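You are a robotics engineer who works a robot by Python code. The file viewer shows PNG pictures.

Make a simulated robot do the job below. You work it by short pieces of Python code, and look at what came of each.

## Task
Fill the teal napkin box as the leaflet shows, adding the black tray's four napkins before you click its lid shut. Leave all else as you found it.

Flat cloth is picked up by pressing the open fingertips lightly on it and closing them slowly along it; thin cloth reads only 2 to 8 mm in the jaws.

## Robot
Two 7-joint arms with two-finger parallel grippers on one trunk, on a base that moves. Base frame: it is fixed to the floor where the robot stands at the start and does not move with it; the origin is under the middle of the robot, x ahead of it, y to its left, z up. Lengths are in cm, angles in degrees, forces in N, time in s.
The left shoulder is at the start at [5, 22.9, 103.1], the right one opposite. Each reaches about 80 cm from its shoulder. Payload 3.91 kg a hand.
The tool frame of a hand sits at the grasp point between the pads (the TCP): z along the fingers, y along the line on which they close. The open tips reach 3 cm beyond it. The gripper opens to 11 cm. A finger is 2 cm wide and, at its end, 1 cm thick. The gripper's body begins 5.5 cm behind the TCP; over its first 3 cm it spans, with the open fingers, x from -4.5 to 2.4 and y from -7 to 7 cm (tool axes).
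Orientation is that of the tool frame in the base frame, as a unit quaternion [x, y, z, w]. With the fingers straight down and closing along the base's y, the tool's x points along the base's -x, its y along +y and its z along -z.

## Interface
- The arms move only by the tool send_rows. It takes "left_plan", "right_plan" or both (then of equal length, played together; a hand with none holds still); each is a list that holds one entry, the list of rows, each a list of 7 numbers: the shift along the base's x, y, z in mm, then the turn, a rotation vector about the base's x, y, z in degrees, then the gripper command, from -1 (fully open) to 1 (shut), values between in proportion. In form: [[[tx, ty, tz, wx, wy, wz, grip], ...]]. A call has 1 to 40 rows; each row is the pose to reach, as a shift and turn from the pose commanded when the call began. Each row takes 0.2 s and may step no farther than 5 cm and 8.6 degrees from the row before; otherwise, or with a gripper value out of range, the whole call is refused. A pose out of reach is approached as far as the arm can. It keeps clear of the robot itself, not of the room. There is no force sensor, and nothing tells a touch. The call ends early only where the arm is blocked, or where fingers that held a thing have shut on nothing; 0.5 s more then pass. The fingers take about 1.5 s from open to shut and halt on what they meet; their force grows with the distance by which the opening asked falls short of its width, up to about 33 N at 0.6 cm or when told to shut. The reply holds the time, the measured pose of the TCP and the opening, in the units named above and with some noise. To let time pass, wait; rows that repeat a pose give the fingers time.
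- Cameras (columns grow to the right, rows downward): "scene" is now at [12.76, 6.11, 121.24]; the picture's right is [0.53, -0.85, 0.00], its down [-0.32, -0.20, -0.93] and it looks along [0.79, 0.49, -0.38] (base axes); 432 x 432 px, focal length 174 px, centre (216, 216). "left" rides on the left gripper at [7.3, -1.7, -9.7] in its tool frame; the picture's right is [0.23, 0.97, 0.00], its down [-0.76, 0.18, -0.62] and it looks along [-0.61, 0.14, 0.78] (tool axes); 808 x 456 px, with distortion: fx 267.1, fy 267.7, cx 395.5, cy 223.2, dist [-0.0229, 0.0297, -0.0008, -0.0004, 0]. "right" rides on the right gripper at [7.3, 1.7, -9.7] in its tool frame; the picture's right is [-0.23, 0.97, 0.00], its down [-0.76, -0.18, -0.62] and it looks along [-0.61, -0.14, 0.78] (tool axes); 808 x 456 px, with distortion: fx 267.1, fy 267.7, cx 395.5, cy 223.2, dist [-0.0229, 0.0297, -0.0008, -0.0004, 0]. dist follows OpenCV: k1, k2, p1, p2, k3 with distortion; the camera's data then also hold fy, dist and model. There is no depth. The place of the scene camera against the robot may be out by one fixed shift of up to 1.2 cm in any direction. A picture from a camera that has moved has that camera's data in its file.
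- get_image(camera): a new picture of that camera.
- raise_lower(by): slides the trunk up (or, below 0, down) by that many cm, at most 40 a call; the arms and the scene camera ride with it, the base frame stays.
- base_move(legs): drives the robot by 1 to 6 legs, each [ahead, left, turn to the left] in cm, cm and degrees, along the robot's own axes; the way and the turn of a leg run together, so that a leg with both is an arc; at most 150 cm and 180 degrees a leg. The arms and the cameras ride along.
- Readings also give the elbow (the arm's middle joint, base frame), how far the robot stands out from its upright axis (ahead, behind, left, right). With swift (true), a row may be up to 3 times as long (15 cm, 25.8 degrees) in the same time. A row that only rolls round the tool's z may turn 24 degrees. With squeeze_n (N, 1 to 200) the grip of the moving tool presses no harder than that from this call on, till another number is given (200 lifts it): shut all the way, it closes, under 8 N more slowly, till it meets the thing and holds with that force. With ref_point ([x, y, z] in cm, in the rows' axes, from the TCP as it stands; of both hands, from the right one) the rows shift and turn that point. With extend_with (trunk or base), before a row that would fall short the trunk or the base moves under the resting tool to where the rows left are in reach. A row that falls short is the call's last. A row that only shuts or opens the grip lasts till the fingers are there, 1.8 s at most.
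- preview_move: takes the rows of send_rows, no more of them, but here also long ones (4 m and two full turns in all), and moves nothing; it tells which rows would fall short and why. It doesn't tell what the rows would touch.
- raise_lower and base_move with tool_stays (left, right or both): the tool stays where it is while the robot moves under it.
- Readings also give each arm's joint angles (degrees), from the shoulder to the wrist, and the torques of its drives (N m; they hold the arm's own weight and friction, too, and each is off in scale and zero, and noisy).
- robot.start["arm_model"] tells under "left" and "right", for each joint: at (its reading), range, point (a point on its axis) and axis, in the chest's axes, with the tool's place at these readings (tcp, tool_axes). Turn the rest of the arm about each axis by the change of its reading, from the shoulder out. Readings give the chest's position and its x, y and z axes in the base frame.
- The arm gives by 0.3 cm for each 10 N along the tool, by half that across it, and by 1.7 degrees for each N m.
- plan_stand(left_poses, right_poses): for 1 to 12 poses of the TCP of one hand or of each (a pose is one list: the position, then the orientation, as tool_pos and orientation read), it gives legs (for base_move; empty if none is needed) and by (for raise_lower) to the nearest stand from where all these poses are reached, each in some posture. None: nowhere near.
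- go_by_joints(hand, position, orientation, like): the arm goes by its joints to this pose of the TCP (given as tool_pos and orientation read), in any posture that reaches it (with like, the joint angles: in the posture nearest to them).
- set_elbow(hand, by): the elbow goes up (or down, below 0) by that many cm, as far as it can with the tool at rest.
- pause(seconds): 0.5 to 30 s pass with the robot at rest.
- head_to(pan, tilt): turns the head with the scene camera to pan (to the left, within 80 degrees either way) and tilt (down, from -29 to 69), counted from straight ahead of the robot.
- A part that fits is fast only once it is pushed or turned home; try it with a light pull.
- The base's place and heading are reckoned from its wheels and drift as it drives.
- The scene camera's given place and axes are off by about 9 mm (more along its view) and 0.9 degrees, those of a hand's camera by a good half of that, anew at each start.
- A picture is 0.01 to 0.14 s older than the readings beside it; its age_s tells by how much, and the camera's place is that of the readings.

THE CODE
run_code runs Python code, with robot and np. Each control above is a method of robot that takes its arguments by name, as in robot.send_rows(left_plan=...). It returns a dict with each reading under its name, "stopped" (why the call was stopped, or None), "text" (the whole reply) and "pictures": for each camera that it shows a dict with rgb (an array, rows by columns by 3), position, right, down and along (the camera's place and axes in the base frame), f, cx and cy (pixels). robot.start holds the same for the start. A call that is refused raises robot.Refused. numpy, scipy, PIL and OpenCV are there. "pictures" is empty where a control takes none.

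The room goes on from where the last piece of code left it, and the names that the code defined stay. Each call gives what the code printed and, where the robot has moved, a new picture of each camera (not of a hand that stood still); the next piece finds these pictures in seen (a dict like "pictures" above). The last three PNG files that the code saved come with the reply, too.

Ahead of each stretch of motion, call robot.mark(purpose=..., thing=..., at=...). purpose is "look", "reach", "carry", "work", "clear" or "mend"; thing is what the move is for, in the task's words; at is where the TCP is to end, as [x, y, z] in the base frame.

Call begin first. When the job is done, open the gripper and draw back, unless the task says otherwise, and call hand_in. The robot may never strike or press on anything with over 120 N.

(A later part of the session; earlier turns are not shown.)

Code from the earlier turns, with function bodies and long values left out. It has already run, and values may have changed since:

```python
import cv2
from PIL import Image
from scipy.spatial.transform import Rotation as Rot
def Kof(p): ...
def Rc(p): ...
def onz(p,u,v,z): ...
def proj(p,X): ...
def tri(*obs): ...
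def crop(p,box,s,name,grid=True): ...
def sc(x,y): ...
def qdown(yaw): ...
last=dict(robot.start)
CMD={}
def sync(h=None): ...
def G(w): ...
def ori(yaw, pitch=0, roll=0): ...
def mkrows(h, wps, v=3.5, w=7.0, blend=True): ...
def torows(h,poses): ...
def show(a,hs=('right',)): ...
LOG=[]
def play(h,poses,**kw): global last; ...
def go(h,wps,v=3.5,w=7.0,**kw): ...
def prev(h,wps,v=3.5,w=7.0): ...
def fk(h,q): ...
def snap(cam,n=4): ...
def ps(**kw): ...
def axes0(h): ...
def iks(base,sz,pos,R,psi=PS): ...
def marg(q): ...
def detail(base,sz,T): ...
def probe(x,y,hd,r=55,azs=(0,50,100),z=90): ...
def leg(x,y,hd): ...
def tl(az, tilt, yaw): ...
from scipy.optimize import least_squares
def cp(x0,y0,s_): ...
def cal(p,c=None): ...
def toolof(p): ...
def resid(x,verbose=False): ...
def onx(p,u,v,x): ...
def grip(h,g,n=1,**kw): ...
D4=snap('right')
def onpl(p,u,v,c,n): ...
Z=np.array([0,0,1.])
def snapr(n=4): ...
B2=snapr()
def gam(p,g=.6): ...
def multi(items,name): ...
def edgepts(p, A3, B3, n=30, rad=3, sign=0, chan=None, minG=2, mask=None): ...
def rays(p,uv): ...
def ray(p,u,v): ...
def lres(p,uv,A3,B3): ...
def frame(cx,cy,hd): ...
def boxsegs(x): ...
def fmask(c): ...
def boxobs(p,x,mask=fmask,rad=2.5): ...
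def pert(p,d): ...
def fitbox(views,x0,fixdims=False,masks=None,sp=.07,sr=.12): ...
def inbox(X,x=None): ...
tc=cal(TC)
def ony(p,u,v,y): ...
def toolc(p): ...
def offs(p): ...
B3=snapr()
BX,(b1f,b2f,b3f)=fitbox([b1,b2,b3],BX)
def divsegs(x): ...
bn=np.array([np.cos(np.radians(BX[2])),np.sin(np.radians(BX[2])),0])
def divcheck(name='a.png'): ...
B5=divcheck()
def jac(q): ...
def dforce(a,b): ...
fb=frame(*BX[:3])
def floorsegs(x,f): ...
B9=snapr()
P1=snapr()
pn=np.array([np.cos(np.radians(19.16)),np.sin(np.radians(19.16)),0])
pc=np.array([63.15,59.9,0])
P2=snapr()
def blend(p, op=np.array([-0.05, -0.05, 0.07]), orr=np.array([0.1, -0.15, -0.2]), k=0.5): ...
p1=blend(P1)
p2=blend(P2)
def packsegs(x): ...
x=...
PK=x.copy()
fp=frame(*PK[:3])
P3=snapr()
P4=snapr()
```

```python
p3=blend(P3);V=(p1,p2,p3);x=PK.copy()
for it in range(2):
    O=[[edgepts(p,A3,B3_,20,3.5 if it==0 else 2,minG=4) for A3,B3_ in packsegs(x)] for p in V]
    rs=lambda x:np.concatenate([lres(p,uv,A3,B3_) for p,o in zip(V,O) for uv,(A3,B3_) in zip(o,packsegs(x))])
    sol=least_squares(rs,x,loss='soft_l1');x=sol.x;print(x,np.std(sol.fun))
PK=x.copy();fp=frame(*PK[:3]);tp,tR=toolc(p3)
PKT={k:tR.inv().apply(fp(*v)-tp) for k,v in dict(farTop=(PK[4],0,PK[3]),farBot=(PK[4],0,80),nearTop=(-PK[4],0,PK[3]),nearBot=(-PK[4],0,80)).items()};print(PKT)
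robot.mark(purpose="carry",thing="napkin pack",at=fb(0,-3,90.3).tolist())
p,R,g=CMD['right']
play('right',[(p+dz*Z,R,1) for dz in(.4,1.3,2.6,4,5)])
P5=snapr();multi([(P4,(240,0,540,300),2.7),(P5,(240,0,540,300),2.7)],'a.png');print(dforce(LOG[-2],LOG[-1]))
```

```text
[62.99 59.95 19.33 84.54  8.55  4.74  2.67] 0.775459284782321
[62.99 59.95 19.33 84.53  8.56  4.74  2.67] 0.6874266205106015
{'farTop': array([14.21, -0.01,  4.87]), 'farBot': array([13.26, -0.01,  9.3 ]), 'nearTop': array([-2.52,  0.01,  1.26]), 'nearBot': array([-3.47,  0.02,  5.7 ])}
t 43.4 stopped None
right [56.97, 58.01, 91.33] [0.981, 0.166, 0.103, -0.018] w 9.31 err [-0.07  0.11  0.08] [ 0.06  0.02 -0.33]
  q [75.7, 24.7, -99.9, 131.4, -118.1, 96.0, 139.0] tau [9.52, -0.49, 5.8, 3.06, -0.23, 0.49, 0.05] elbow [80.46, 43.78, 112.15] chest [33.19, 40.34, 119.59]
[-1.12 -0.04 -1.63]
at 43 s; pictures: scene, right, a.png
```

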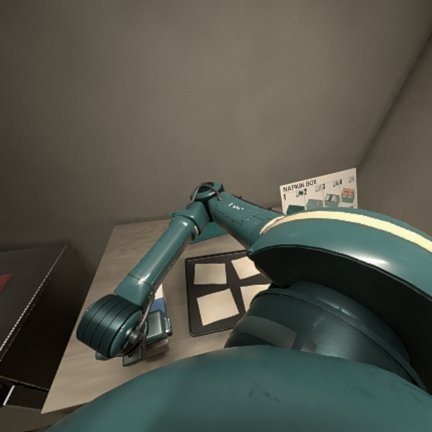

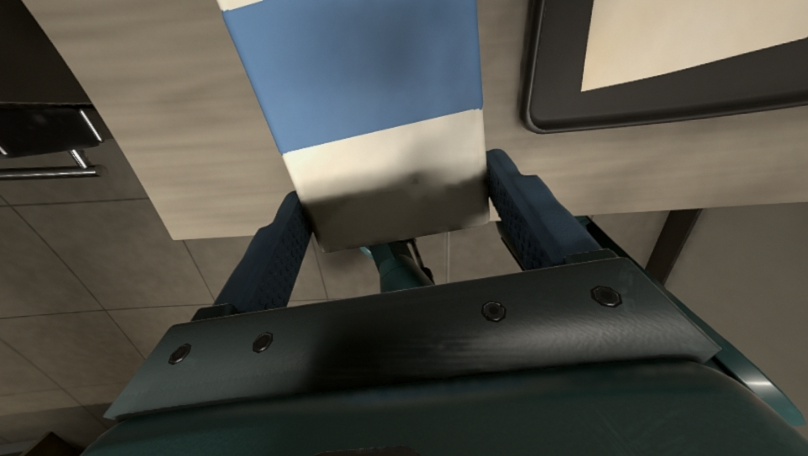

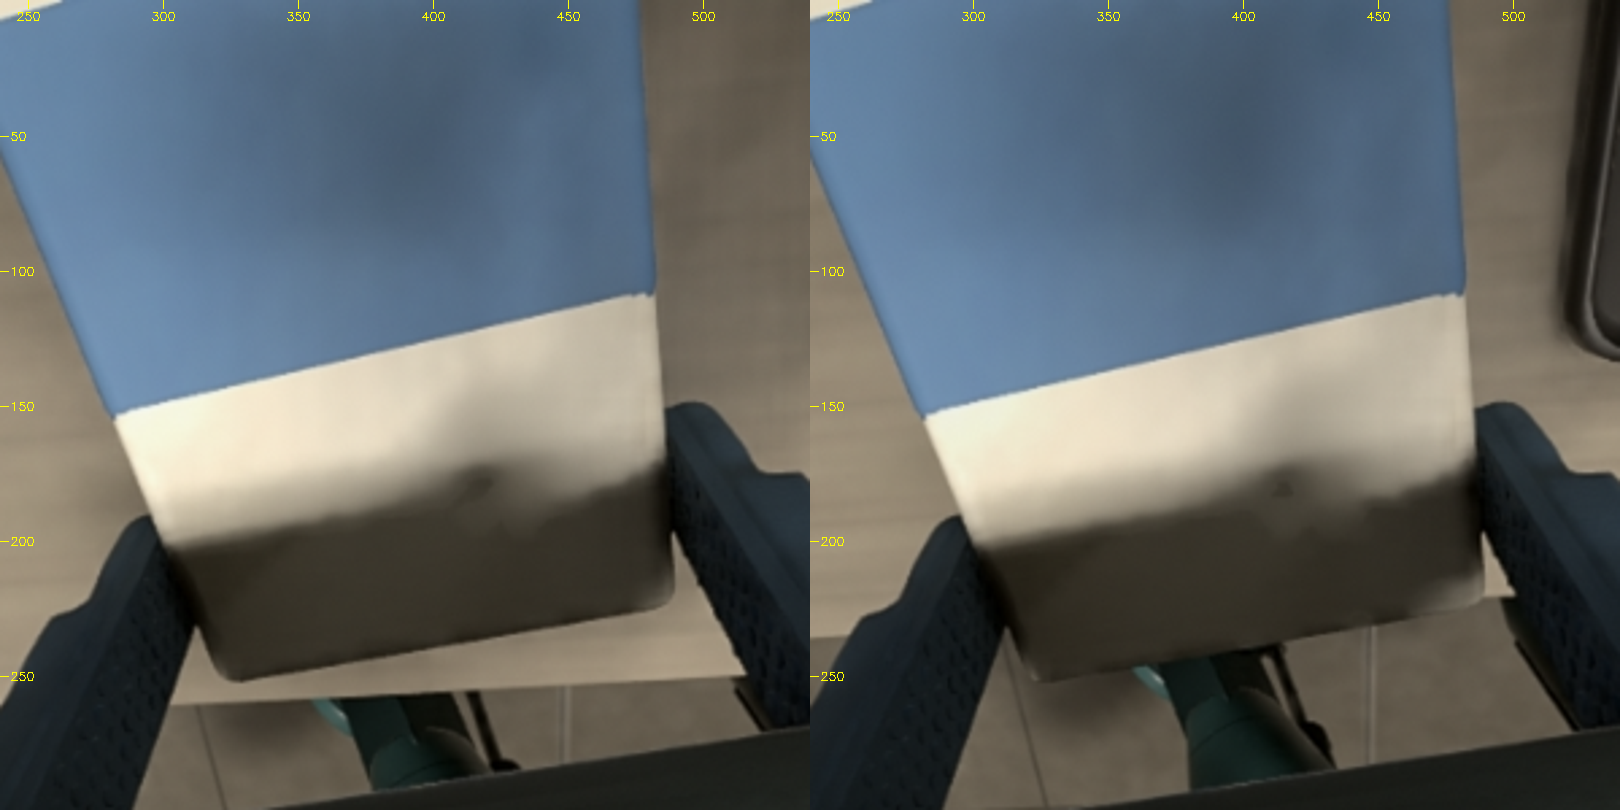

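```python
BX2,_=fitbox([blend(B2),blend(B3),blend(B5),blend(B9)],BX,masks=[fmask]*3+[lambda c:fmask(c) or (c[1]>205)]);print(BX2)
fb=frame(*BX[:3])
OP=np.array([-.05,-.03,.07]);OR=Rot.from_rotvec(np.radians([.12,-.12,-.22]))
def cmdof(p,R): return np.array(p)-OP,OR.inv()*R
PC=np.mean(list(PKT.values()),0)
def packpose(z,phi,a=0,b=3.16):
    R=tl(BX[2]+90,12-phi,BX[2]+270);return cmdof(fb(a,b,z)-R.apply(PC),R)
ph,Rh=packpose(93.6,2);print(ph)
go('right',[([64,56.5,97],tl(33,12,213),1),(ph+.8*Z-6*bn,tl(108,11,288),1),(ph,Rh,1)],v=3,w=6)
P6=snapr()
```

```text
[-0.02 -0.01  0.09 -0.01  0.05 -0.01] [(24, -0.08), (30, 0.08), (15, -0.04), (30, 0.07), (24, 0.01), (30, 0.02), (15, -0.02), (30, 0.04)]
[-0.01 -0.   -0.04 -0.04  0.01  0.03] [(25, -0.03), (30, 0.0), (16, -0.02), (30, -0.03), (24, 0.01), (30, -0.03), (16, -0.01), (30, -0.02)]
[ 0.01  0.04  0.    0.01  0.02 -0.01] [(25, 0.02), (30, -0.0), (18, 0.05), (30, -0.0), (25, 0.06), (30, -0.03), (18, 0.01), (30, -0.02)]
[ 0.01 -0.03 -0.02 -0.05 -0.01 -0.01] [(24, -0.03), (30, 0.02), 0, (16, -0.04), (24, 0.03), (30, -0.02), 0, (16, -0.06)]
[103.57  48.84  23.71  89.98   6.18  12.47   0.37]
[104.8   46.08  97.8 ]
t 47.6 stopped None
right [104.82, 46.14, 97.74] [0.544, 0.834, 0.049, -0.074] w 9.31 err [ 0.02  0.06 -0.06] [ 0.32 -0.11 -0.15]
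  q [87.8, 66.7, -93.2, 63.5, -79.1, 80.9, -68.0] tau [10.54, 0.23, 6.68, 0.76, 0.05, -0.02, 0.13] elbow [84.44, 22.54, 119.14] chest [33.2, 40.34, 119.64]
at 48 s; pictures: scene, right
```

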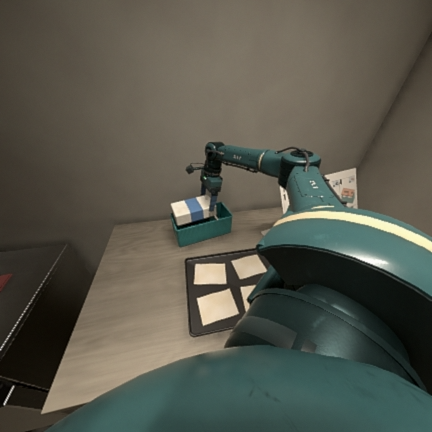

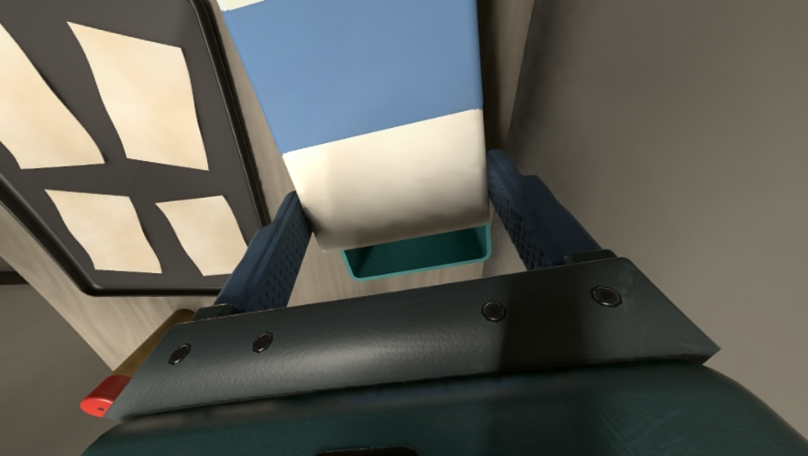

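```python
BX=np.array([103.56,48.84,23.7,89.96,6.19,12.48,.37]);fb=frame(*BX[:3])
def overlay(p,segs,box,s_,name,g=.7,pts=None):
    crop(gam(p,g),box,s_,name);im=np.array(Image.open(name))
    for sg in segs:
        t=np.linspace(0,1,25)[:,None];uv=(proj(p,np.array(sg[0])*(1-t)+np.array(sg[1])*t)-box[:2]+.5)*s_
        for u,v in uv:
            if abs(u)<5000 and abs(v)<5000: cv2.circle(im,(int(u),int(v)),1,(255,0,0),-1)
    Image.fromarray(im).save(name)
def rect(f,hw,hl,z): 
    c=[f(hw,hl,z),f(hw,-hl,z),f(-hw,-hl,z),f(-hw,hl,z)];return [(c[i],c[(i+1)%4]) for i in range(4)]
p6=blend(P6);overlay(p6,rect(fb,6.19,12.48,89.96)+rect(fb,5.82,12.11,89.96),(290,190,530,300),6.5,'a.png')
tp,tR=toolc(p6);print({k:inbox(tp+tR.apply(v)) for k,v in PKT.items()})
```

```text
{'farTop': array([-0.05, 11.75, 95.53]), 'farBot': array([-0.04, 11.59, 91.  ]), 'nearTop': array([-0.06, -5.35, 96.15]), 'nearBot': array([-0.05, -5.52, 91.62])}
at 48 s; pictures: a.png
```

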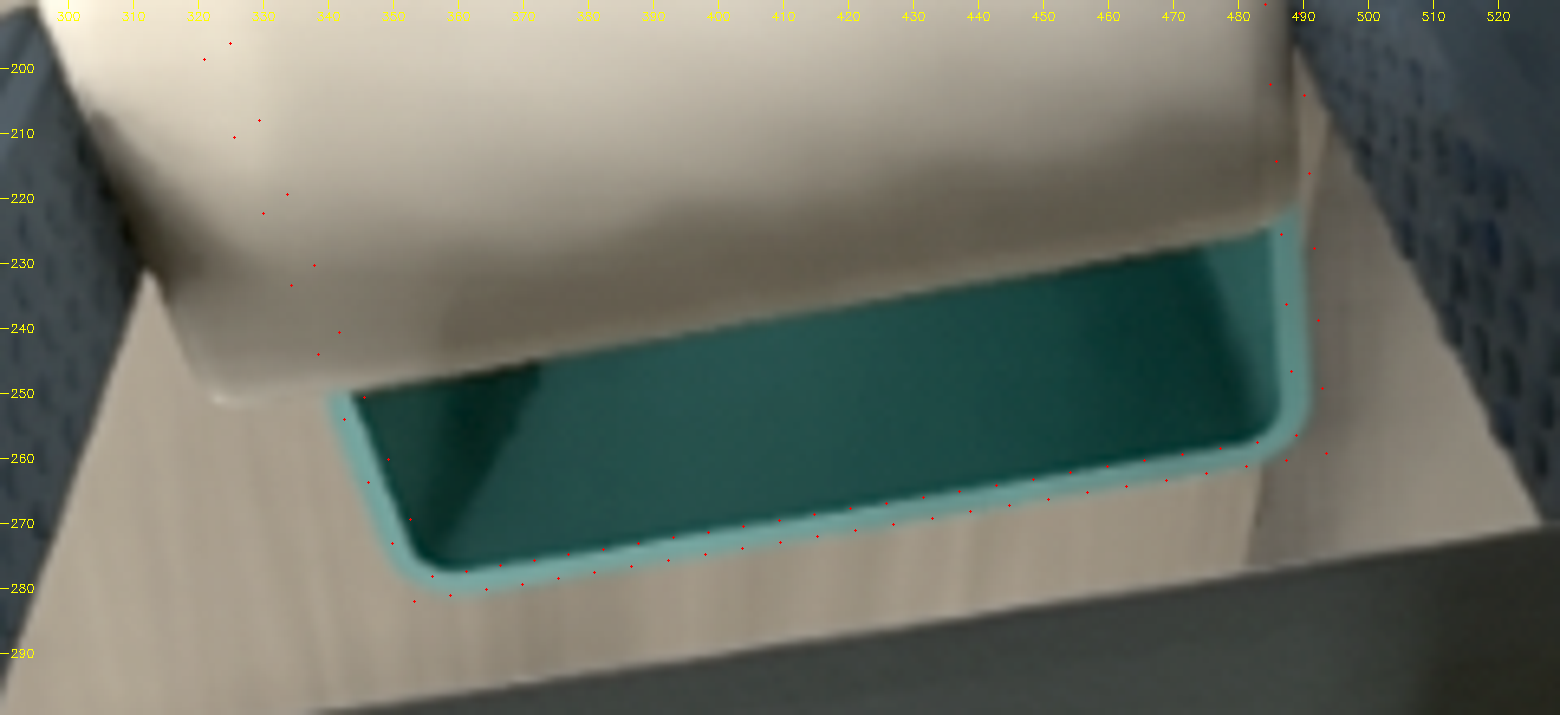

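```python
ref=LOG[-1]
go('right',[(*packpose(92.8,2,-.07,3.17),1),(*packpose(89.2,3,-.07,3.17),1)],v=.9)
print(dforce(ref,LOG[-1]))
P7=snapr();p7=blend(P7);overlay(p7,rect(fb,6.19,12.48,89.96)+rect(fb,5.82,12.11,89.96),(230,90,570,310),4.5,'a.png')
tp,tR=toolc(p7);print({k:inbox(tp+tR.apply(v)) for k,v in PKT.items()},inbox(tp))
```

```text
t 49.4 stopped None
right [104.67, 46.2, 93.5] [0.545, 0.834, 0.043, -0.069] w 9.31 err [-0.06  0.07 -0.01] [ 0.34  0.2  -0.23]
  q [82.8, 65.1, -93.9, 61.8, -78.8, 76.0, -69.0] tau [11.12, 1.18, 6.37, 0.65, 0.08, 0.13, 0.03] elbow [84.4, 23.3, 117.75] chest [33.2, 40.34, 119.63]
[ 0.48  1.03 -1.53]
{'farTop': array([-0.07, 11.9 , 91.02]), 'farBot': array([-0.07, 11.66, 86.49]), 'nearTop': array([-0.06, -5.19, 91.9 ]), 'nearBot': array([-0.05, -5.43, 87.38])} [-0.06 -2.91 93.55]
at 49 s; pictures: scene, right, a.png
```

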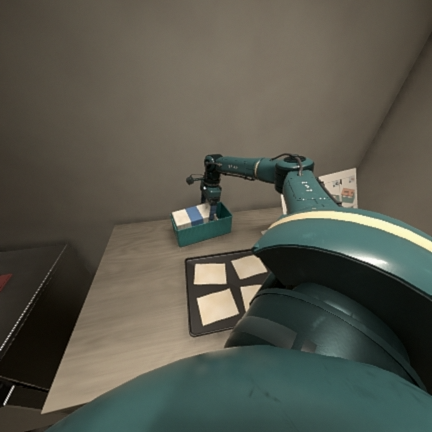

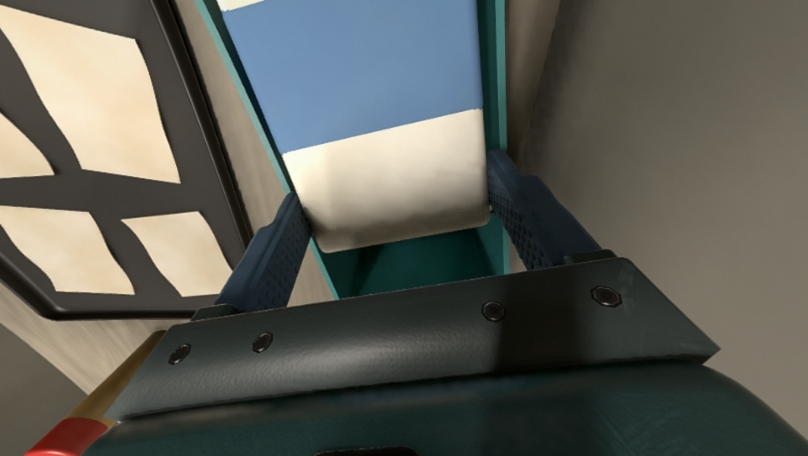

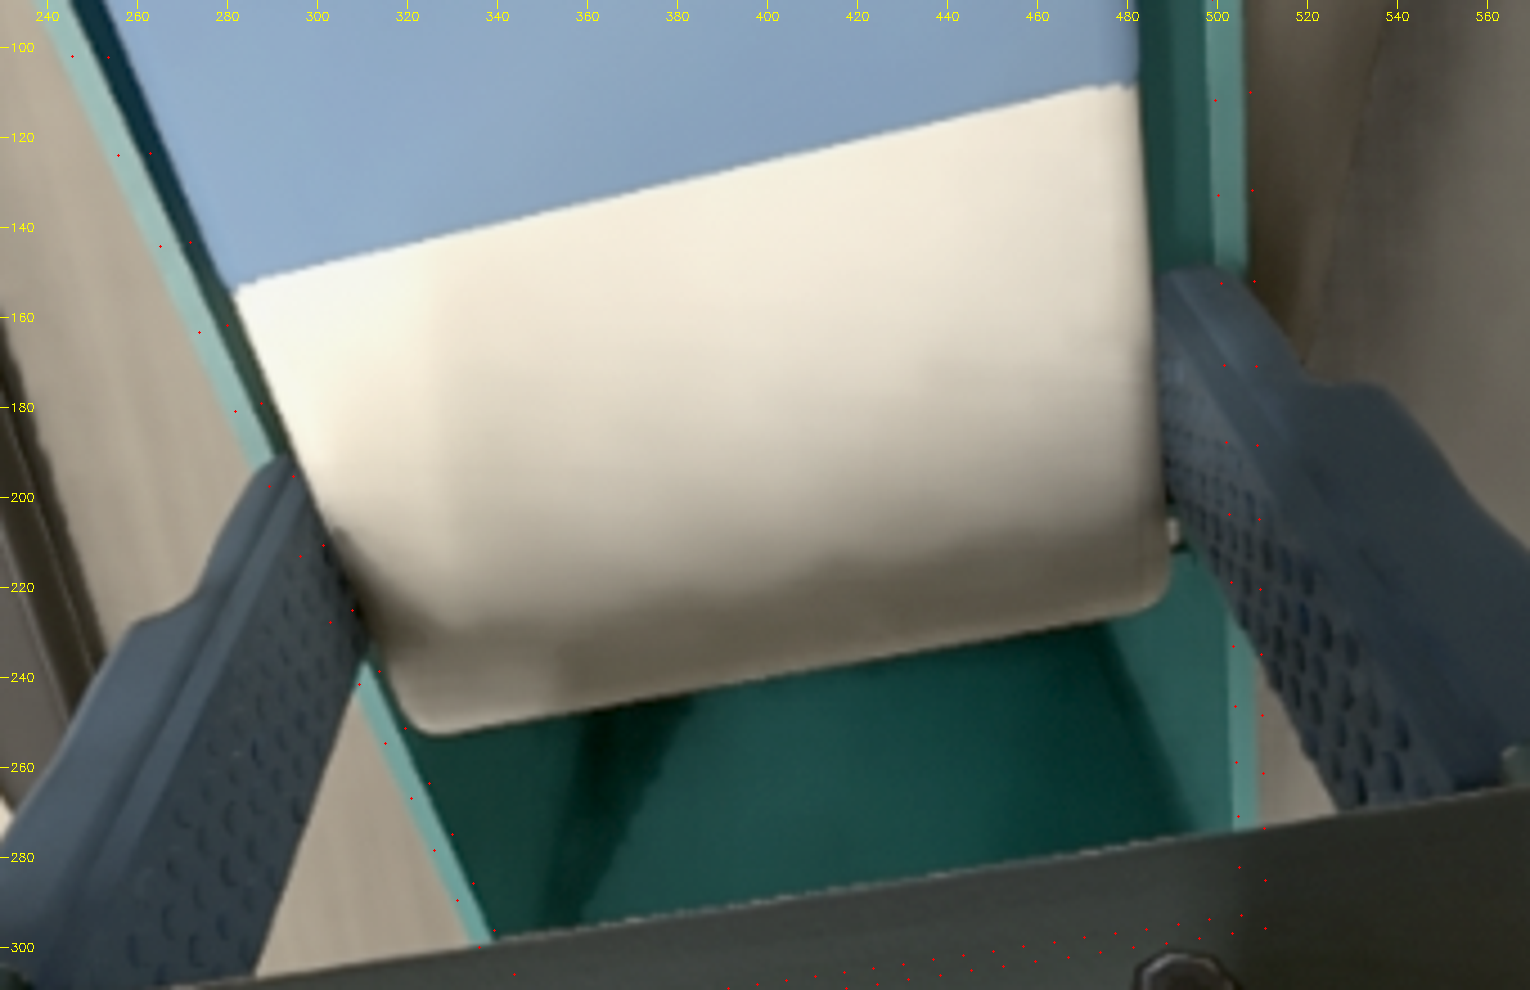

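```python
ref=LOG[-1]
go('right',[(*packpose(87.7,4.5,-.08,3.12),1)],v=.6)
Fz=dforce(ref,LOG[-1]);print(Fz)
if abs(Fz[2])<4:
    go('right',[(*packpose(86.6,7,-.08,3.12),1),(*packpose(84.75,14,-.08,3.14),1)],v=.6,w=1.8)
    print(dforce(ref,LOG[-1]))
P8=snapr();p8=blend(P8);overlay(p8,rect(fb,6.19,12.48,89.96)+rect(fb,5.82,12.11,89.96),(200,90,600,310),4,'a.png')
tp,tR=toolc(p8);print({k:inbox(tp+tR.apply(v)) for k,v in PKT.items()},inbox(tp))
```

```text
t 50.9 stopped None
right [104.79, 46.27, 92.27] [0.547, 0.835, 0.033, -0.056] w 9.31 err [0.09 0.08 0.1 ] [-0.07  0.18 -0.35]
  q [81.8, 63.9, -94.6, 61.1, -80.2, 75.3, -68.2] tau [11.07, 1.05, 6.01, 0.23, 0.05, 0.09, 0.06] elbow [84.39, 23.75, 117.38] chest [33.2, 40.35, 119.63]
[-0.51  0.09  0.44]
t 52.8 stopped None
right [104.24, 46.94, 90.15] [0.546, 0.837, -0.013, 0.014] w 9.31 err [-0.12 -0.03  0.  ] [-0.18  0.16 -0.16]
  q [81.8, 59.8, -98.1, 61.8, -88.2, 75.9, -61.3] tau [11.72, 0.65, 5.83, -0.12, -0.2, 0.25, 0.13] elbow [84.87, 26.37, 117.08] chest [33.2, 40.34, 119.64]
[-0.89  1.01 -0.74]
{'farTop': array([-0.09, 11.95, 84.88]), 'farBot': array([-0.09, 10.83, 80.49]), 'nearTop': array([-0.07, -4.64, 89.1 ]), 'nearBot': array([-0.07, -5.76, 84.71])} [-0.08 -2.08 90.27]
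at 53 s; pictures: scene, right, a.png
```

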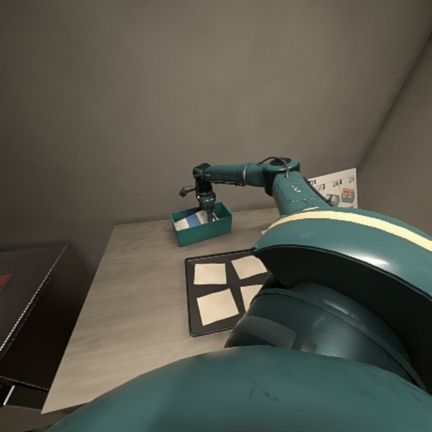

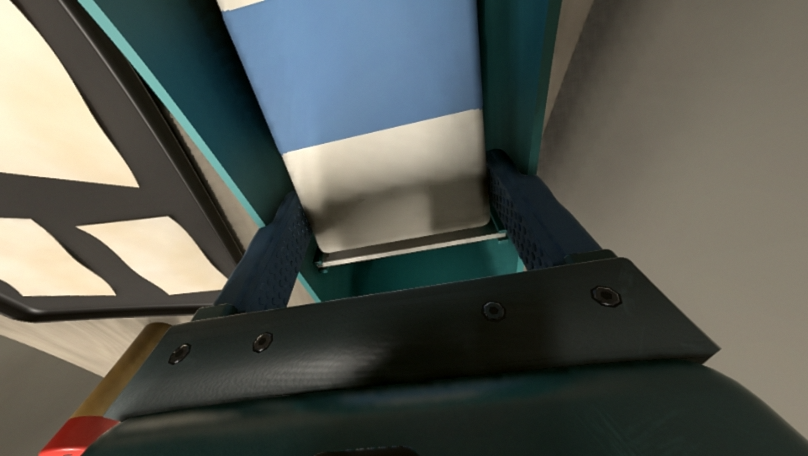

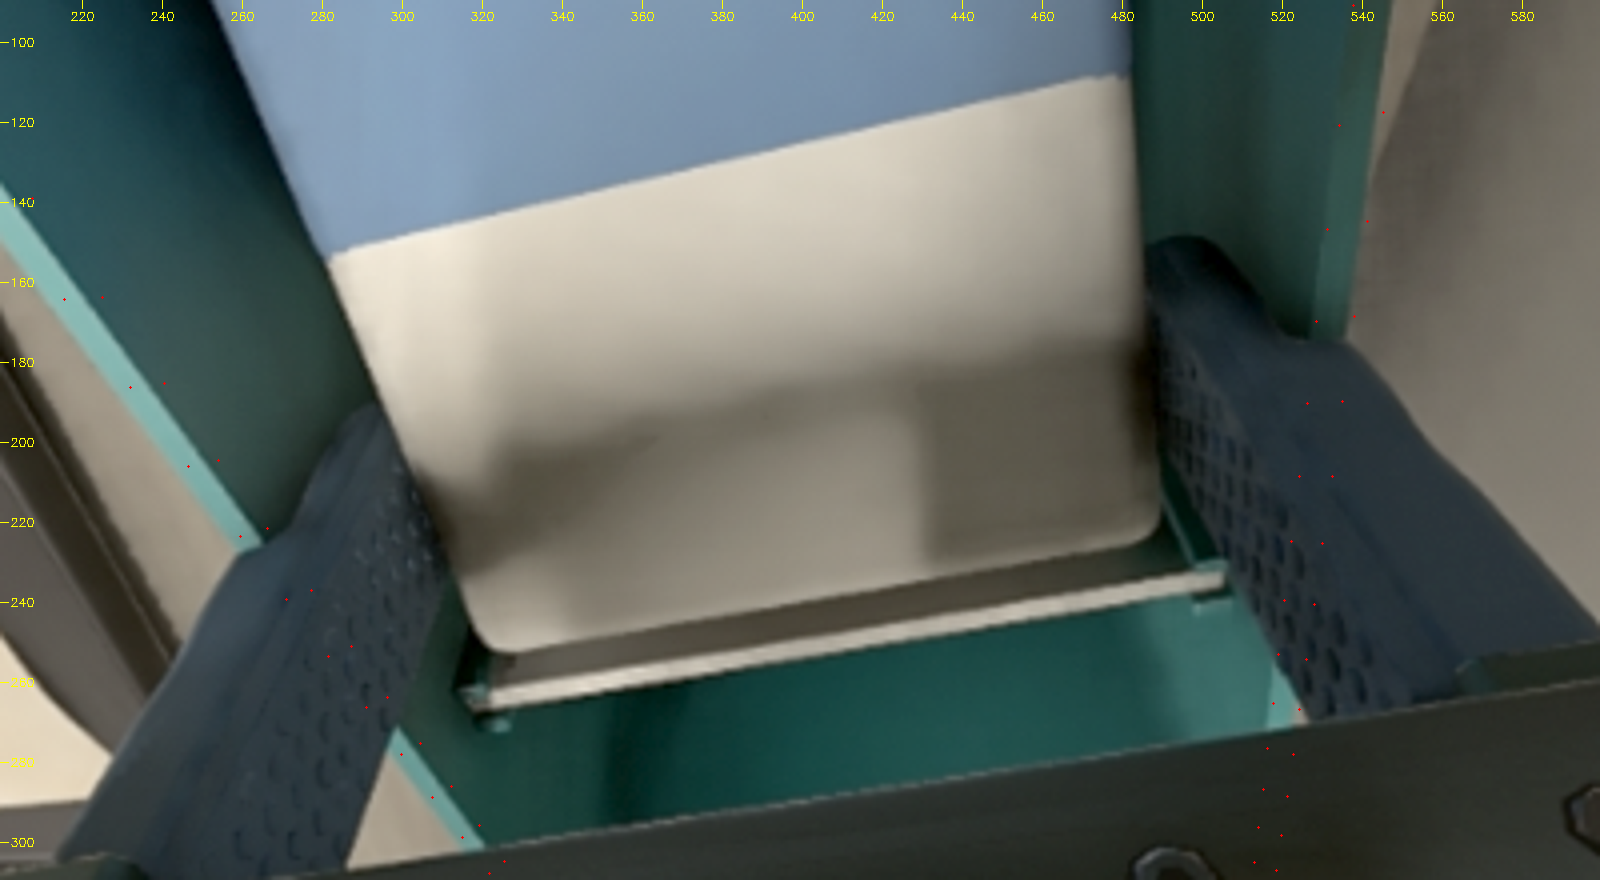

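```python
robot.mark(purpose="clear",thing="napkin pack",at=(CMD['right'][0]+8*Z).tolist())
p,R,g=CMD['right']
play('right',[(p,R,G(9.68))]);print(dforce(ref,LOG[-1]))
P9=snapr()
```

```text
t 54.0 stopped None
right [104.44, 47.14, 90.17] [0.547, 0.837, -0.01, 0.014] w 9.64 err [0.08 0.17 0.02] [ 0.11 -0.03 -0.25]
  q [81.8, 59.8, -98.0, 61.8, -88.2, 75.8, -61.4] tau [10.52, 2.08, 5.47, 0.17, -0.25, 0.35, 0.04] elbow [84.87, 26.37, 117.08] chest [33.19, 40.35, 119.64]
[-0.6   1.89  0.94]
at 54 s; pictures: scene, right
```

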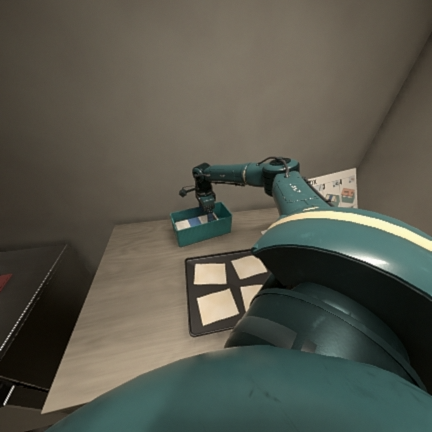

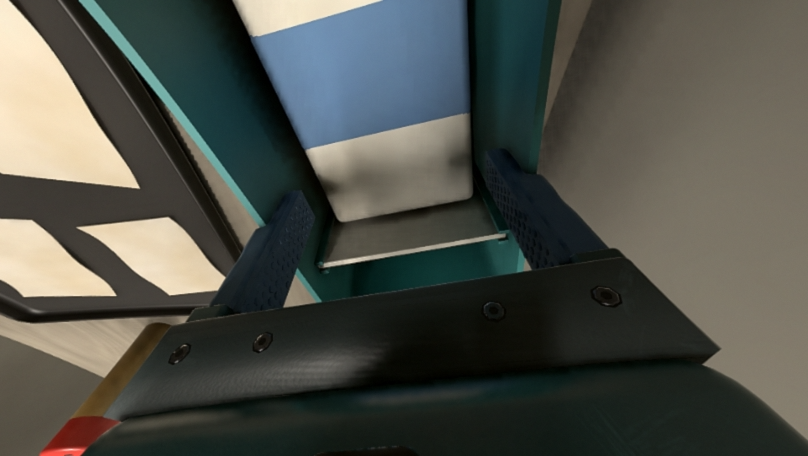

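```python
p9=blend(P9)
print('pack',[inbox(onz(p9,*uv,84.9)) for uv in[(251,37),(305,149),(470,113),(338,222),(473,197)]])
def corner(p,u,v,w=3):
    g=cv2.cvtColor(p['rgb'],cv2.COLOR_RGB2GRAY);c=np.float32([[[u,v]]]);cv2.cornerSubPix(g,c,(w,w),(-1,-1),(3,30,.01));return (p,float(c[0,0,0]),float(c[0,0,1]))
p4=blend(P4)
print('NL near-left',tri(corner(p1,532,158),corner(p2,566,114),corner(p4,636,92)))
print('NL near-right',tri(corner(p1,653,140),corner(p2,754,76),corner(p6,22,168)))
print('NL far-right',tri(corner(p1,705,36),corner(p6,105,162),corner(p7,55,175)))
print('NR near-left',tri(corner(p1,676,137),corner(p6,46,190)))
print('FL far-left',tri(corner(b1f,463,218),corner(p6,182,48),corner(p7,135,40)))
print('FL far-right',tri(corner(b1f,537,252),corner(p6,209,170),corner(p7,181,183),corner(p8,139,188)))
print('FR far-left',tri(corner(b1f,560,254),corner(p6,224,195),corner(p7,199,211),corner(p8,168,216)))
zt=80.5
NAP={'FL':[onz(p6,*uv,zt) for uv in[(182,48),(209,170),(127,158),(67,22)]],
'FR':[onz(p6,224,195,zt),None,onz(p6,204,276,zt),onz(p6,156,203,zt)],
'NR':[onz(p6,*uv,zt) for uv in[(129,196),(162,273),(95,269),(46,190)]],
'NL':[onz(p1,*uv,zt) for uv in[(546,70),(705,36),(653,140),(532,158)]]}
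NAP['FR'][1]=NAP['FR'][0]+NAP['FR'][2]-NAP['FR'][3]
for k,Q in NAP.items():
    Q=np.array(Q);print(k,Q.mean(0),np.linalg.norm(Q-np.roll(Q,1,0),axis=1),np.degrees(np.arctan2(*(Q[0]+Q[3]-Q[1]-Q[2])[1::-1]))-90)
crop(P6,(0,0,280,310),4,'a.png')
```

```text
pack [array([-4.74,  5.42, 84.9 ]), array([-4.71,  0.02, 84.9 ]), array([ 4.67, -0.09, 84.9 ]), array([-4.82, -5.59, 84.9 ]), array([ 4.62, -5.65, 84.9 ])]
NL near-left (array([63.57, 45.51, 80.16]), [0.05, 0.04, 0.07])
NL near-right (array([66.88, 35.14, 80.92]), [0.15, 0.12, 0.09])
NL far-right (array([74.83, 37.66, 81.02]), [0.02, 0.06, 0.05])
NR near-left (array([67.54, 32.95, 80.72]), [0.06, 0.06])
FL far-left (array([84.62, 50.05, 80.88]), [0.18, 0.14, 0.06])
FL far-right (array([85.12, 39.02, 80.76]), [0.17, 0.12, 0.04, 0.04])
FR far-left (array([86.41, 36.43, 81.01]), [0.18, 0.14, 0.05, 0.05])
FL [80.46 44.18 80.5 ] [ 8.44 11.14  8.34 11.17] 3.1494810956498753
FR [84.13 29.55 80.5 ] [ 8.41 11.05  8.41 11.05] 20.210273903929647
NR [71.89 27.55 80.5 ] [ 8.24 11.36  8.34 11.25] 4.991648023802227
NL [69.26 41.43 80.5 ] [ 8.18 11.51  8.23 11.61] 16.41211393703918
at 54 s; pictures: a.png
```

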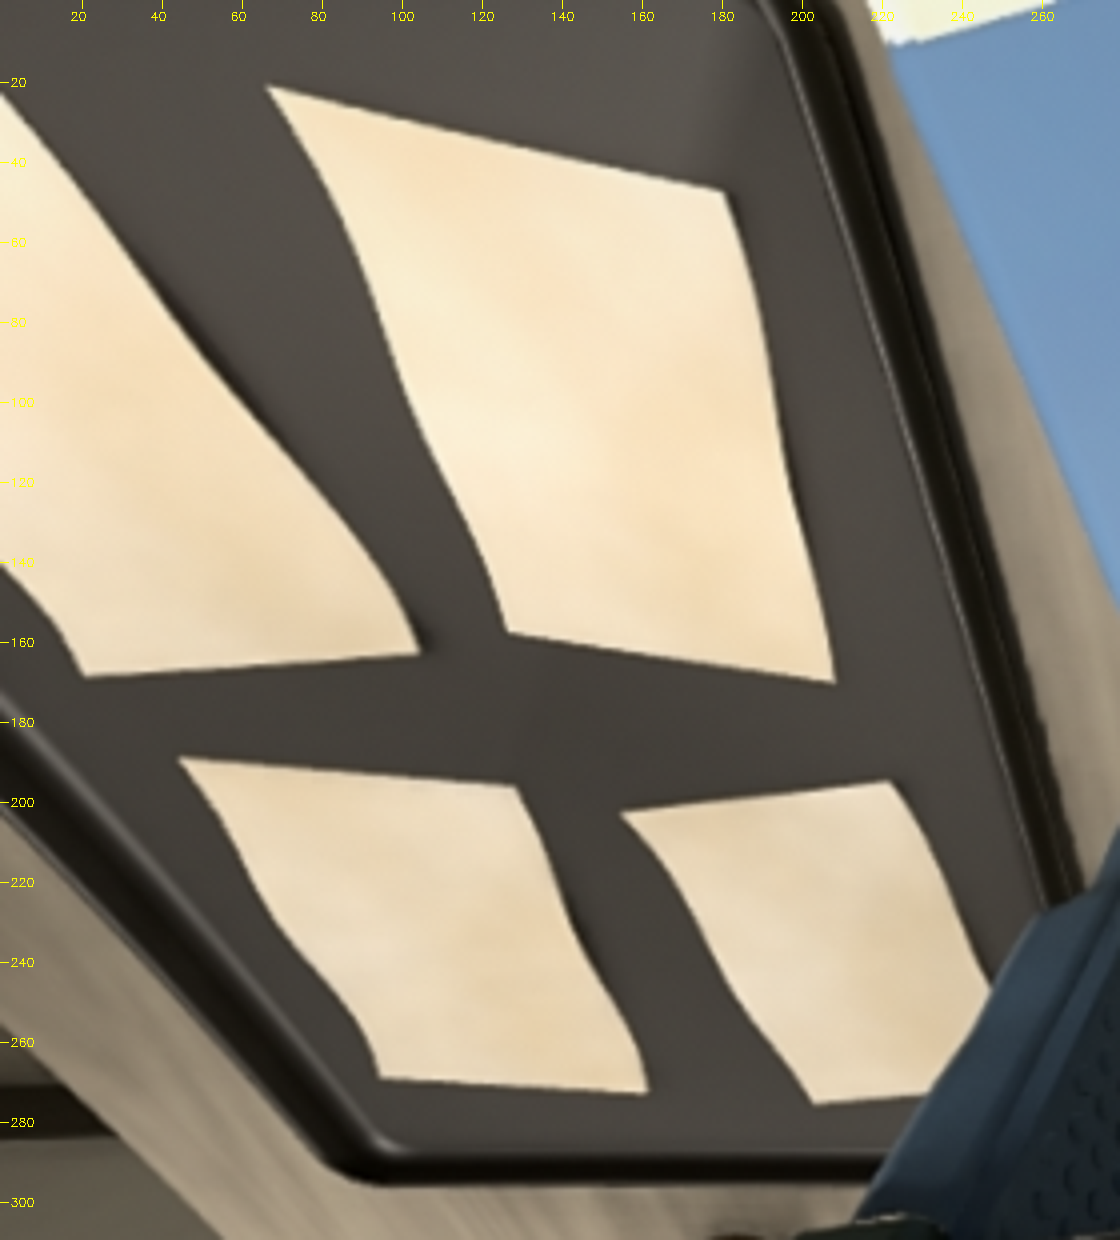

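```python
NP=dict(FL=(80.7,44.3,3),FR=(84.3,29.8,20),NR=(72.1,27.8,5),NL=(69.3,41.6,16.5))
T={k:([v[0],v[1],83.5],ori(v[2]+180)) for k,v in NP.items()};T.update({k+'u':([v[0]+2,v[1]+1,92],ori(v[2]+180)) for k,v in NP.items()});T['box']=(fb(0,3.15,88.3),ori(203.7))
for sz in(119.6,126): print(sz);detail((33.2,40.35,50.1),sz,T)
for z in(96.5,110,120,125,130): probe(33.24,40.7,50.3,53,z=z)
a=prev('right',[(CMD['right'][0]+6*Z,None,None),([72.1,27.8,90],ori(185),None),([72.1,27.8,83.5],ori(185),None)])
```

```text
119.6
   FL d 35.0 m 26 psi (55, 115) [   6.   63.  -25.  118. -122.   87.   83.] [ 77.  15. 105.]
   FR d 34.8 m 25 psi (55, 140) [ -41.   53.   28.  118. -123.   87.   38.] [ 67.   5. 105.]
   NR d 25.0 m 5 psi (50, 85) [ -43.   17.   33.  139. -145.  103.   38.] [50.  8. 97.]
   NL d 26.0 m 7 psi (55, 115) [ -17.   47.  -12.  137. -141.  101.   74.] [68. 12. 98.]
   FLu d 33.9 m 24 psi (55, 110) [  35.   76.  -46.  120. -105.   87.   87.] [ 81.  15. 113.]
   FRu d 33.5 m 19 psi (55, 85) [ -43.   62.   41.  121. -110.   96.   41.] [ 70.   5. 109.]
   NRu d 21.9 m -2 psi None [ -41.   33.   43.  146. -124.  114.   53.] [ 58.   6. 100.]
   NLu d 23.4 m 1 psi None [  -2.   55.   -9.  143. -121.  110.   83.] [ 74.  14. 102.]
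   box d 54.6 m 43 psi (-29, 135) [  83.   54. -104.   61.  -84.   71.   33.] [ 85.  29. 117.]
126
   FL d 38.5 m 35 psi (-29, 125) [   5.   58.  -31.  109. -129.   80.   80.] [ 76.  15. 109.]
   FR d 38.4 m 32 psi (-29, 119) [ -33.   46.   18.  110. -132.   83.   32.] [ 65.   7. 107.]
   NR d 29.7 m 15 psi (29, 105) [ -47.   22.   24.  129. -148.   88.   42.] [ 51.   7. 105.]
   NL d 30.6 m 16 psi (29, 119) [ -17.   48.  -21.  128. -146.   88.   74.] [ 68.  12. 105.]
   FLu d 36.1 m 29 psi (40, 115) [  18.   68.  -35.  115. -116.   85.   84.] [ 79.  16. 114.]
   FRu d 35.7 m 26 psi (40, 95) [ -37.   58.   28.  116. -119.   89.   39.] [ 69.   6. 112.]
   NRu d 25.1 m 5 psi (45, 85) [ -40.   23.   34.  139. -140.  108.   43.] [ 54.   8. 103.]
   NLu d 26.4 m 8 psi (45, 115) [ -12.   48.  -11.  136. -136.  105.   73.] [ 70.  13. 105.]
   box d 56.4 m 48 psi (-29, 140) [ 73.  50. -99.  53. -86.  66.  30.] [ 84.  31. 119.]
(33.24, 40.7, 50.3, 53) 40.3 -> legs: [] by: 0.0 u,w None
(33.24, 40.7, 50.3, 53) 40.3 -> legs: [] by: 0.0 u,w None
(33.24, 40.7, 50.3, 53) 40.3 -> legs: [] by: 0.0 u,w None
(33.24, 40.7, 50.3, 53) 40.3 -> legs: None by: None u,w None
(33.24, 40.7, 50.3, 53) 40.3 -> legs: None by: None u,w None
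right hand would fall short: row 18, 19 (row 18: joint 4 at its end (1 is at the shoulder); short by 1.3 cm and 3.0 degrees; another posture of the arm reaches the last pose; with extend_with the robot looks for a place from which the rows are in reach)
at 54 s; pictures: scene
```

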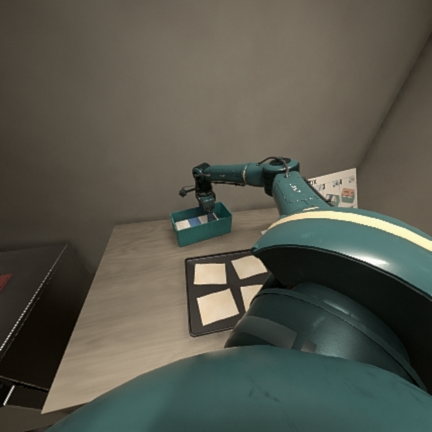

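```python
p,R,g=CMD['right']
play('right',[(p+.15*Z,R,G(8)),(p+.4*Z,R,G(6.5)),(p+1*Z,R,G(5.5))])
a=robot.raise_lower(by=7);last.update(a);print(a['stopped'],a['right_tool_pos'],a['chest position'],a['robot x, y, heading'],a['trunk travel left (down, up)'])
CMD['right'][0]=CMD['right'][0]+7*Z;show(a)
```

```text
t 55.2 stopped None
right [104.4, 46.97, 91.04] [0.548, 0.837, -0.01, 0.014] w 5.45 err [ 0.04  0.   -0.11] [ 0.12 -0.03 -0.35]
  q [82.8, 60.3, -97.8, 62.6, -88.4, 77.0, -61.1] tau [11.4, 0.22, 5.7, 0.11, -0.11, 0.25, 0.06] elbow [84.71, 25.85, 117.39] chest [33.19, 40.34, 119.64]
the arm was blocked (the scanner: something stands in the trunk's way); the commanded pose is now the measured one [104.45, 46.9, 95.03] [33.24, 40.42, 123.38] [33.25, 40.74, 50.3] [-45.6, 4.7]
t 57.5 stopped the arm was blocked (the scanner: something stands in the trunk's way); the commanded pose is now the measured one
right [104.45, 46.9, 95.03] [0.546, 0.838, -0.011, 0.014] w 5.45 err [ 0.09 -0.07 -3.12] [ 0.02  0.03 -0.1 ]
  q [85.0, 60.3, -101.0, 62.9, -86.9, 76.4, -61.0] tau [11.3, 1.01, 5.93, 0.09, -0.1, 0.28, 0.07] elbow [84.57, 26.25, 121.26] chest [33.24, 40.42, 123.38]
at 58 s; pictures: scene, right, left
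```

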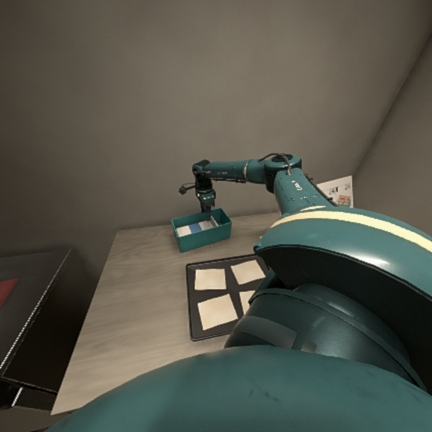

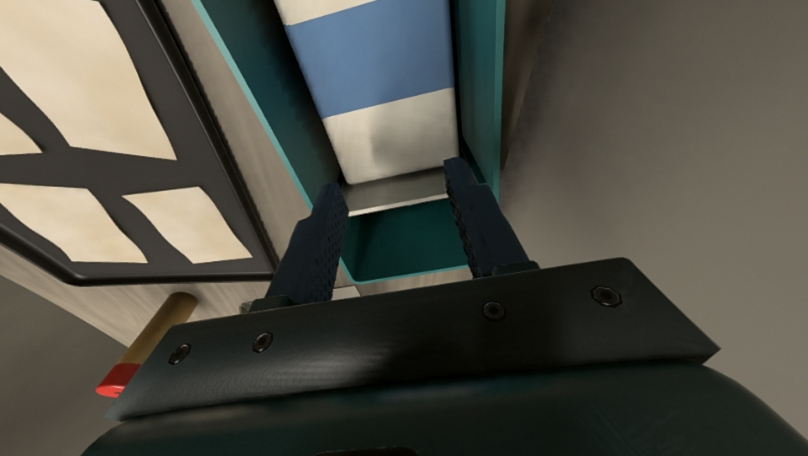

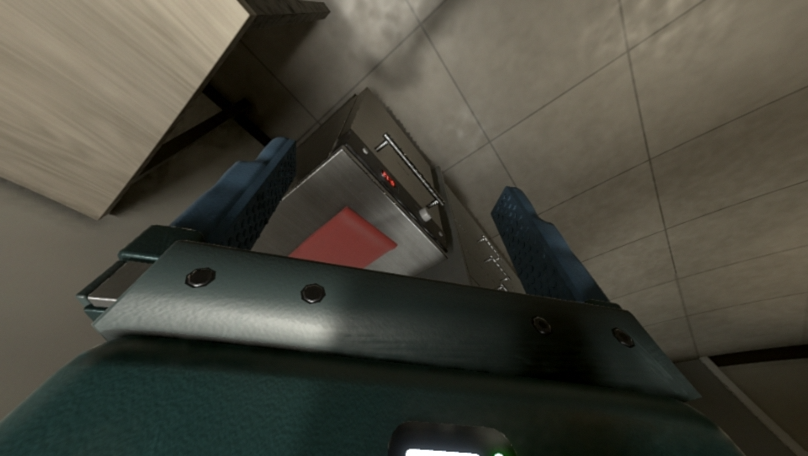

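```python
assert abs(last['right_tool_pos'][2]-CMD['right'][0][2])<.5
x_,y_,h_=NP['FL']
robot.mark(purpose="reach",thing="napkin",at=[x_,y_,83.4])
go('right',[([93,45.5,96],ori(240),None),(*cmdof([x_,y_,89],ori(h_+180)),None)],v=3.5,w=8)
N1=snapr()
```

```text
Traceback (most recent call last):
  File "code57", line 2, in <module>
    assert abs(last['right_tool_pos'][2]-CMD['right'][0][2])<.5
           ^^^^^^^^^^^^^^^^^^^^^^^^^^^^^^^^^^^^^^^^^^^^^^^^^^^^
AssertionError
at 58 s; pictures: none, as the robot has not moved
```

```python
oldR=OR*CMD['right'][1];sync('right');CMD['right'][0]=np.array([104.4,46.93,95.03]);print(np.degrees((CMD['right'][1]*oldR.inv()).as_rotvec()))
OP=np.zeros(3);OR=Rot.identity()
def bl0(p): return blend(p,OP,np.degrees(OR.as_rotvec()))
Q1=snapr();x,_=fitbox([bl0(Q1)],BX,True,masks=[lambda c:(150<c[1]<275 and not 355<c[0]<465)]);print(x)
T['NRu']=([76,30,89],ori(187));T['NRv']=([72.1,27.8,87],ori(185));T['NLv']=([69.3,41.6,88],ori(196));detail((33.2,40.35,50.1),123.4,T)
a=prev('right',[([93,42,95],ori(230),None),([76,30,89],ori(187),None),([72.1,27.8,86],ori(185),None),([72.1,27.8,83.5],ori(185),None)])
```

```text
[-0.1   0.15  0.12]
[-0.    0.   -0.06  0.   -0.    0.  ] [(8, -0.01), (26, -0.01), (8, -0.07), 0, (7, -0.2), (26, 0.01), (9, -0.13), 0]
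[103.6   48.87  24.02  89.96   6.19  12.48   0.37]
   FL d 37.0 m 31 psi (40, 125) [   5.   60.  -29.  113. -127.   83.   81.] [ 76.  15. 107.]
   FR d 36.8 m 29 psi (40, 110) [ -37.   51.   21.  113. -127.   83.   36.] [ 66.   6. 107.]
   NR d 27.7 m 10 psi (35, 145) [ -41.   11.   31.  134. -152.   99.   32.] [48. 11. 99.]
   NL d 28.6 m 12 psi (35, 119) [ -21.   36.   -9.  132. -151.  100.   63.] [63. 12. 99.]
   FLu d 35.1 m 26 psi (50, 115) [  20.   70.  -34.  118. -113.   88.   85.] [ 80.  15. 113.]
   FRu d 34.6 m 23 psi (50, 90) [ -39.   59.   33.  118. -116.   92.   40.] [ 70.   6. 111.]
   NRu d 26.9 m 9 psi (40, 145) [ -39.   31.   31.  135. -136.  104.   47.] [ 57.   7. 102.]
   NLu d 25.0 m 5 psi (50, 110) [  -9.   49.   -9.  139. -131.  109.   76.] [ 71.  14. 103.]
   box d 55.6 m 46 psi (-29, 135) [  77.   52. -101.   57.  -85.   68.   31.] [ 85.  30. 118.]
   NRv d 25.2 m 5 psi (35, 85) [ -38.    9.   36.  139. -151.  108.   30.] [48. 12. 98.]
   NLv d 25.5 m 6 psi (35, 115) [ -18.   38.   -7.  138. -145.  108.   67.] [65. 13. 99.]
every row is in reach
at 58 s; pictures: scene
```

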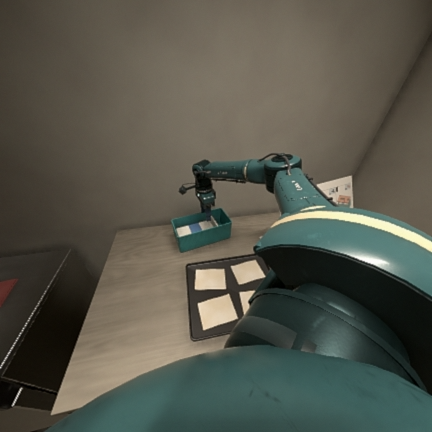

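```python
x_,y_,h_=NP['FL']
robot.mark(purpose="reach",thing="napkin",at=[x_,y_,83.4])
go('right',[([92,45.5,95],ori(235),None),([x_,y_,87.5],ori(h_+180),None)],v=3.5,w=8)
N1=snapr()
```

```text
t 61.1 stopped None
right [80.62, 44.47, 87.58] [1.0, 0.029, 0.002, 0.002] w 5.45 err [-0.08  0.17  0.08] [-0.22 -0.24  0.32]
  q [73.2, 75.1, -105.9, 117.8, -110.5, 64.5, 94.9] tau [7.0, 1.94, 5.63, 2.14, -0.05, 0.24, 0.03] elbow [82.63, 17.86, 120.26] chest [33.25, 40.44, 123.41]
at 61 s; pictures: scene, right
```

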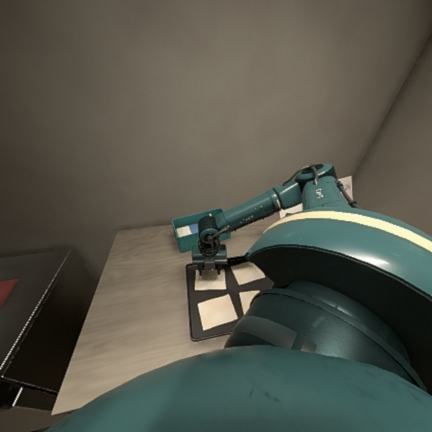

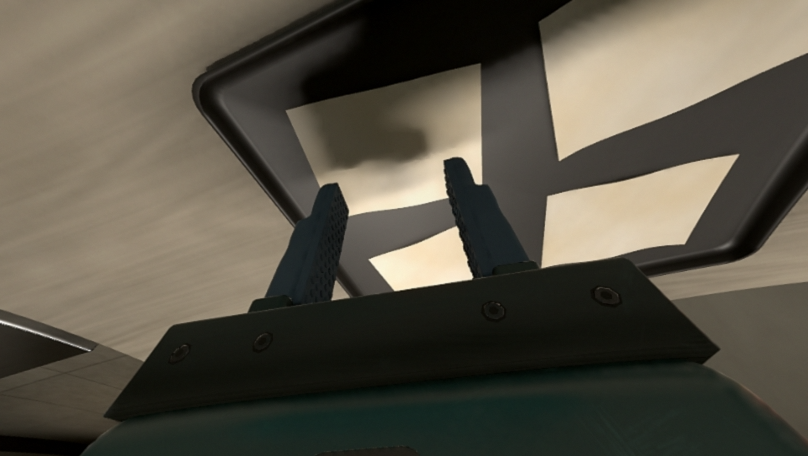

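```python
n1=bl0(N1)
print(tri(corner(n1,286,110),corner(p6,182,48),corner(b1f,463,218)),tri(corner(n1,481,63),corner(p6,209,170),corner(b1f,537,252)))
print(tri(corner(n1,559,160),corner(p6,156,203)),tri(corner(n1,548,196),corner(p6,129,196)),tri(corner(n1,739,154),corner(p6,162,273)),tri(corner(n1,685,244),corner(p6,95,269)))
ref=LOG[-1]
p,R,g=CMD['right'];xy=p*[1,1,0]
play('right',[(xy+z*Z,R,g) for z in(86.7,85.5,84.5,83.9,83.6)]);print(dforce(ref,LOG[-1]))
```

```text
(array([84.53, 50.02, 80.69]), [0.06, 0.15, 0.19]) (array([85.02, 38.92, 80.59]), [0.09, 0.12, 0.19])
(array([78.68, 33.8 , 81.12]), [0.01, 0.01]) (array([76.1 , 34.1 , 81.19]), [0.01, 0.01]) (array([76.92, 22.94, 80.93]), [0.04, 0.04]) (array([68.74, 21.9 , 80.81]), [0.08, 0.08])
t 62.5 stopped None
right [80.62, 44.34, 83.62] [1.0, 0.029, 0.002, 0.002] w 5.45 err [-0.08  0.04  0.02] [-0.22 -0.24  0.32]
  q [70.8, 71.3, -110.1, 112.9, -113.6, 58.4, 96.4] tau [6.21, 2.79, 5.25, 2.76, -0.23, 0.15, 0.06] elbow [83.11, 19.39, 118.79] chest [33.2, 40.43, 123.56]
[ 0.26 -0.14  0.54]
at 62 s; pictures: scene, right
```

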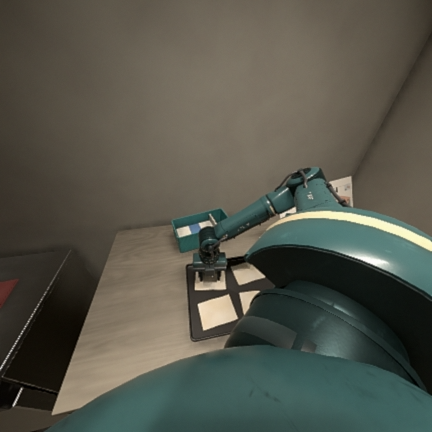

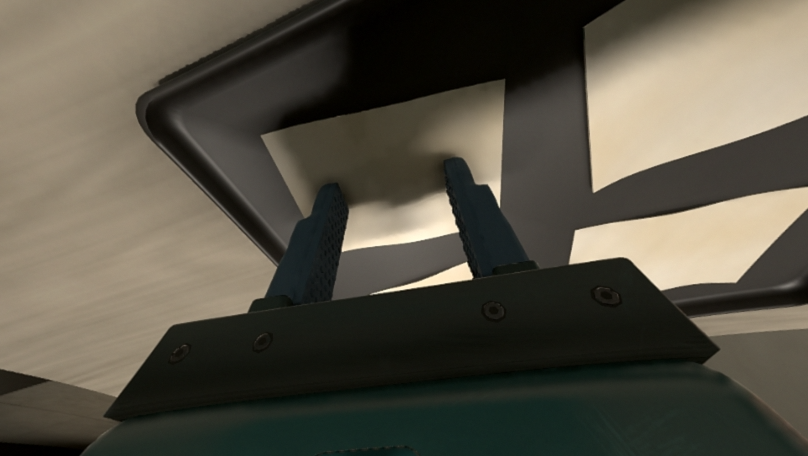

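```python
ref=LOG[-1]
play('right',[(xy+83.38*Z,R,g)]);print(dforce(ref,LOG[-1]))
```

```text
t 62.9 stopped None
right [80.64, 44.27, 83.57] [1.0, 0.029, 0.002, 0.002] w 5.48 err [-0.06 -0.03  0.19] [-0.22 -0.24  0.32]
  q [70.6, 71.4, -110.1, 112.9, -113.7, 58.2, 96.3] tau [5.69, 1.33, 4.75, 1.91, -0.21, 0.01, 0.07] elbow [82.88, 19.21, 119.24] chest [33.18, 40.43, 123.57]
[-0.44 -1.17  4.92]
at 63 s; pictures: scene
```

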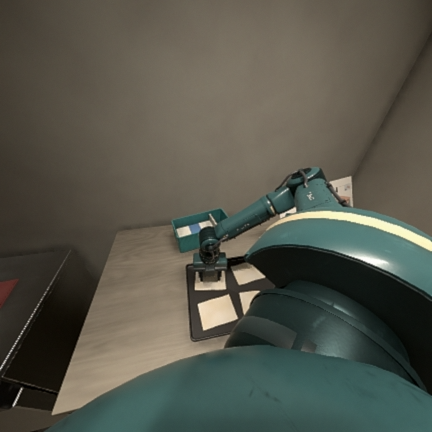

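```python
grip('right',1,9);print(dforce(ref,LOG[-1]))
N2=snapr();crop(gam(N2),(230,40,560,310),4,'a.png')
```

```text
t 68.5 stopped None
right [80.65, 44.31, 83.57] [1.0, 0.025, 0.001, -0.001] w 0.21 err [-0.05  0.01  0.19] [ 0.12 -0.11 -0.14]
  q [70.4, 71.5, -109.8, 112.9, -113.8, 58.0, 96.6] tau [5.98, 2.16, 4.32, 2.45, -0.14, 0.17, 0.09] elbow [82.88, 19.21, 119.24] chest [33.18, 40.43, 123.56]
[ 0.19 -0.01  2.49]
at 69 s; pictures: scene, right, a.png
```

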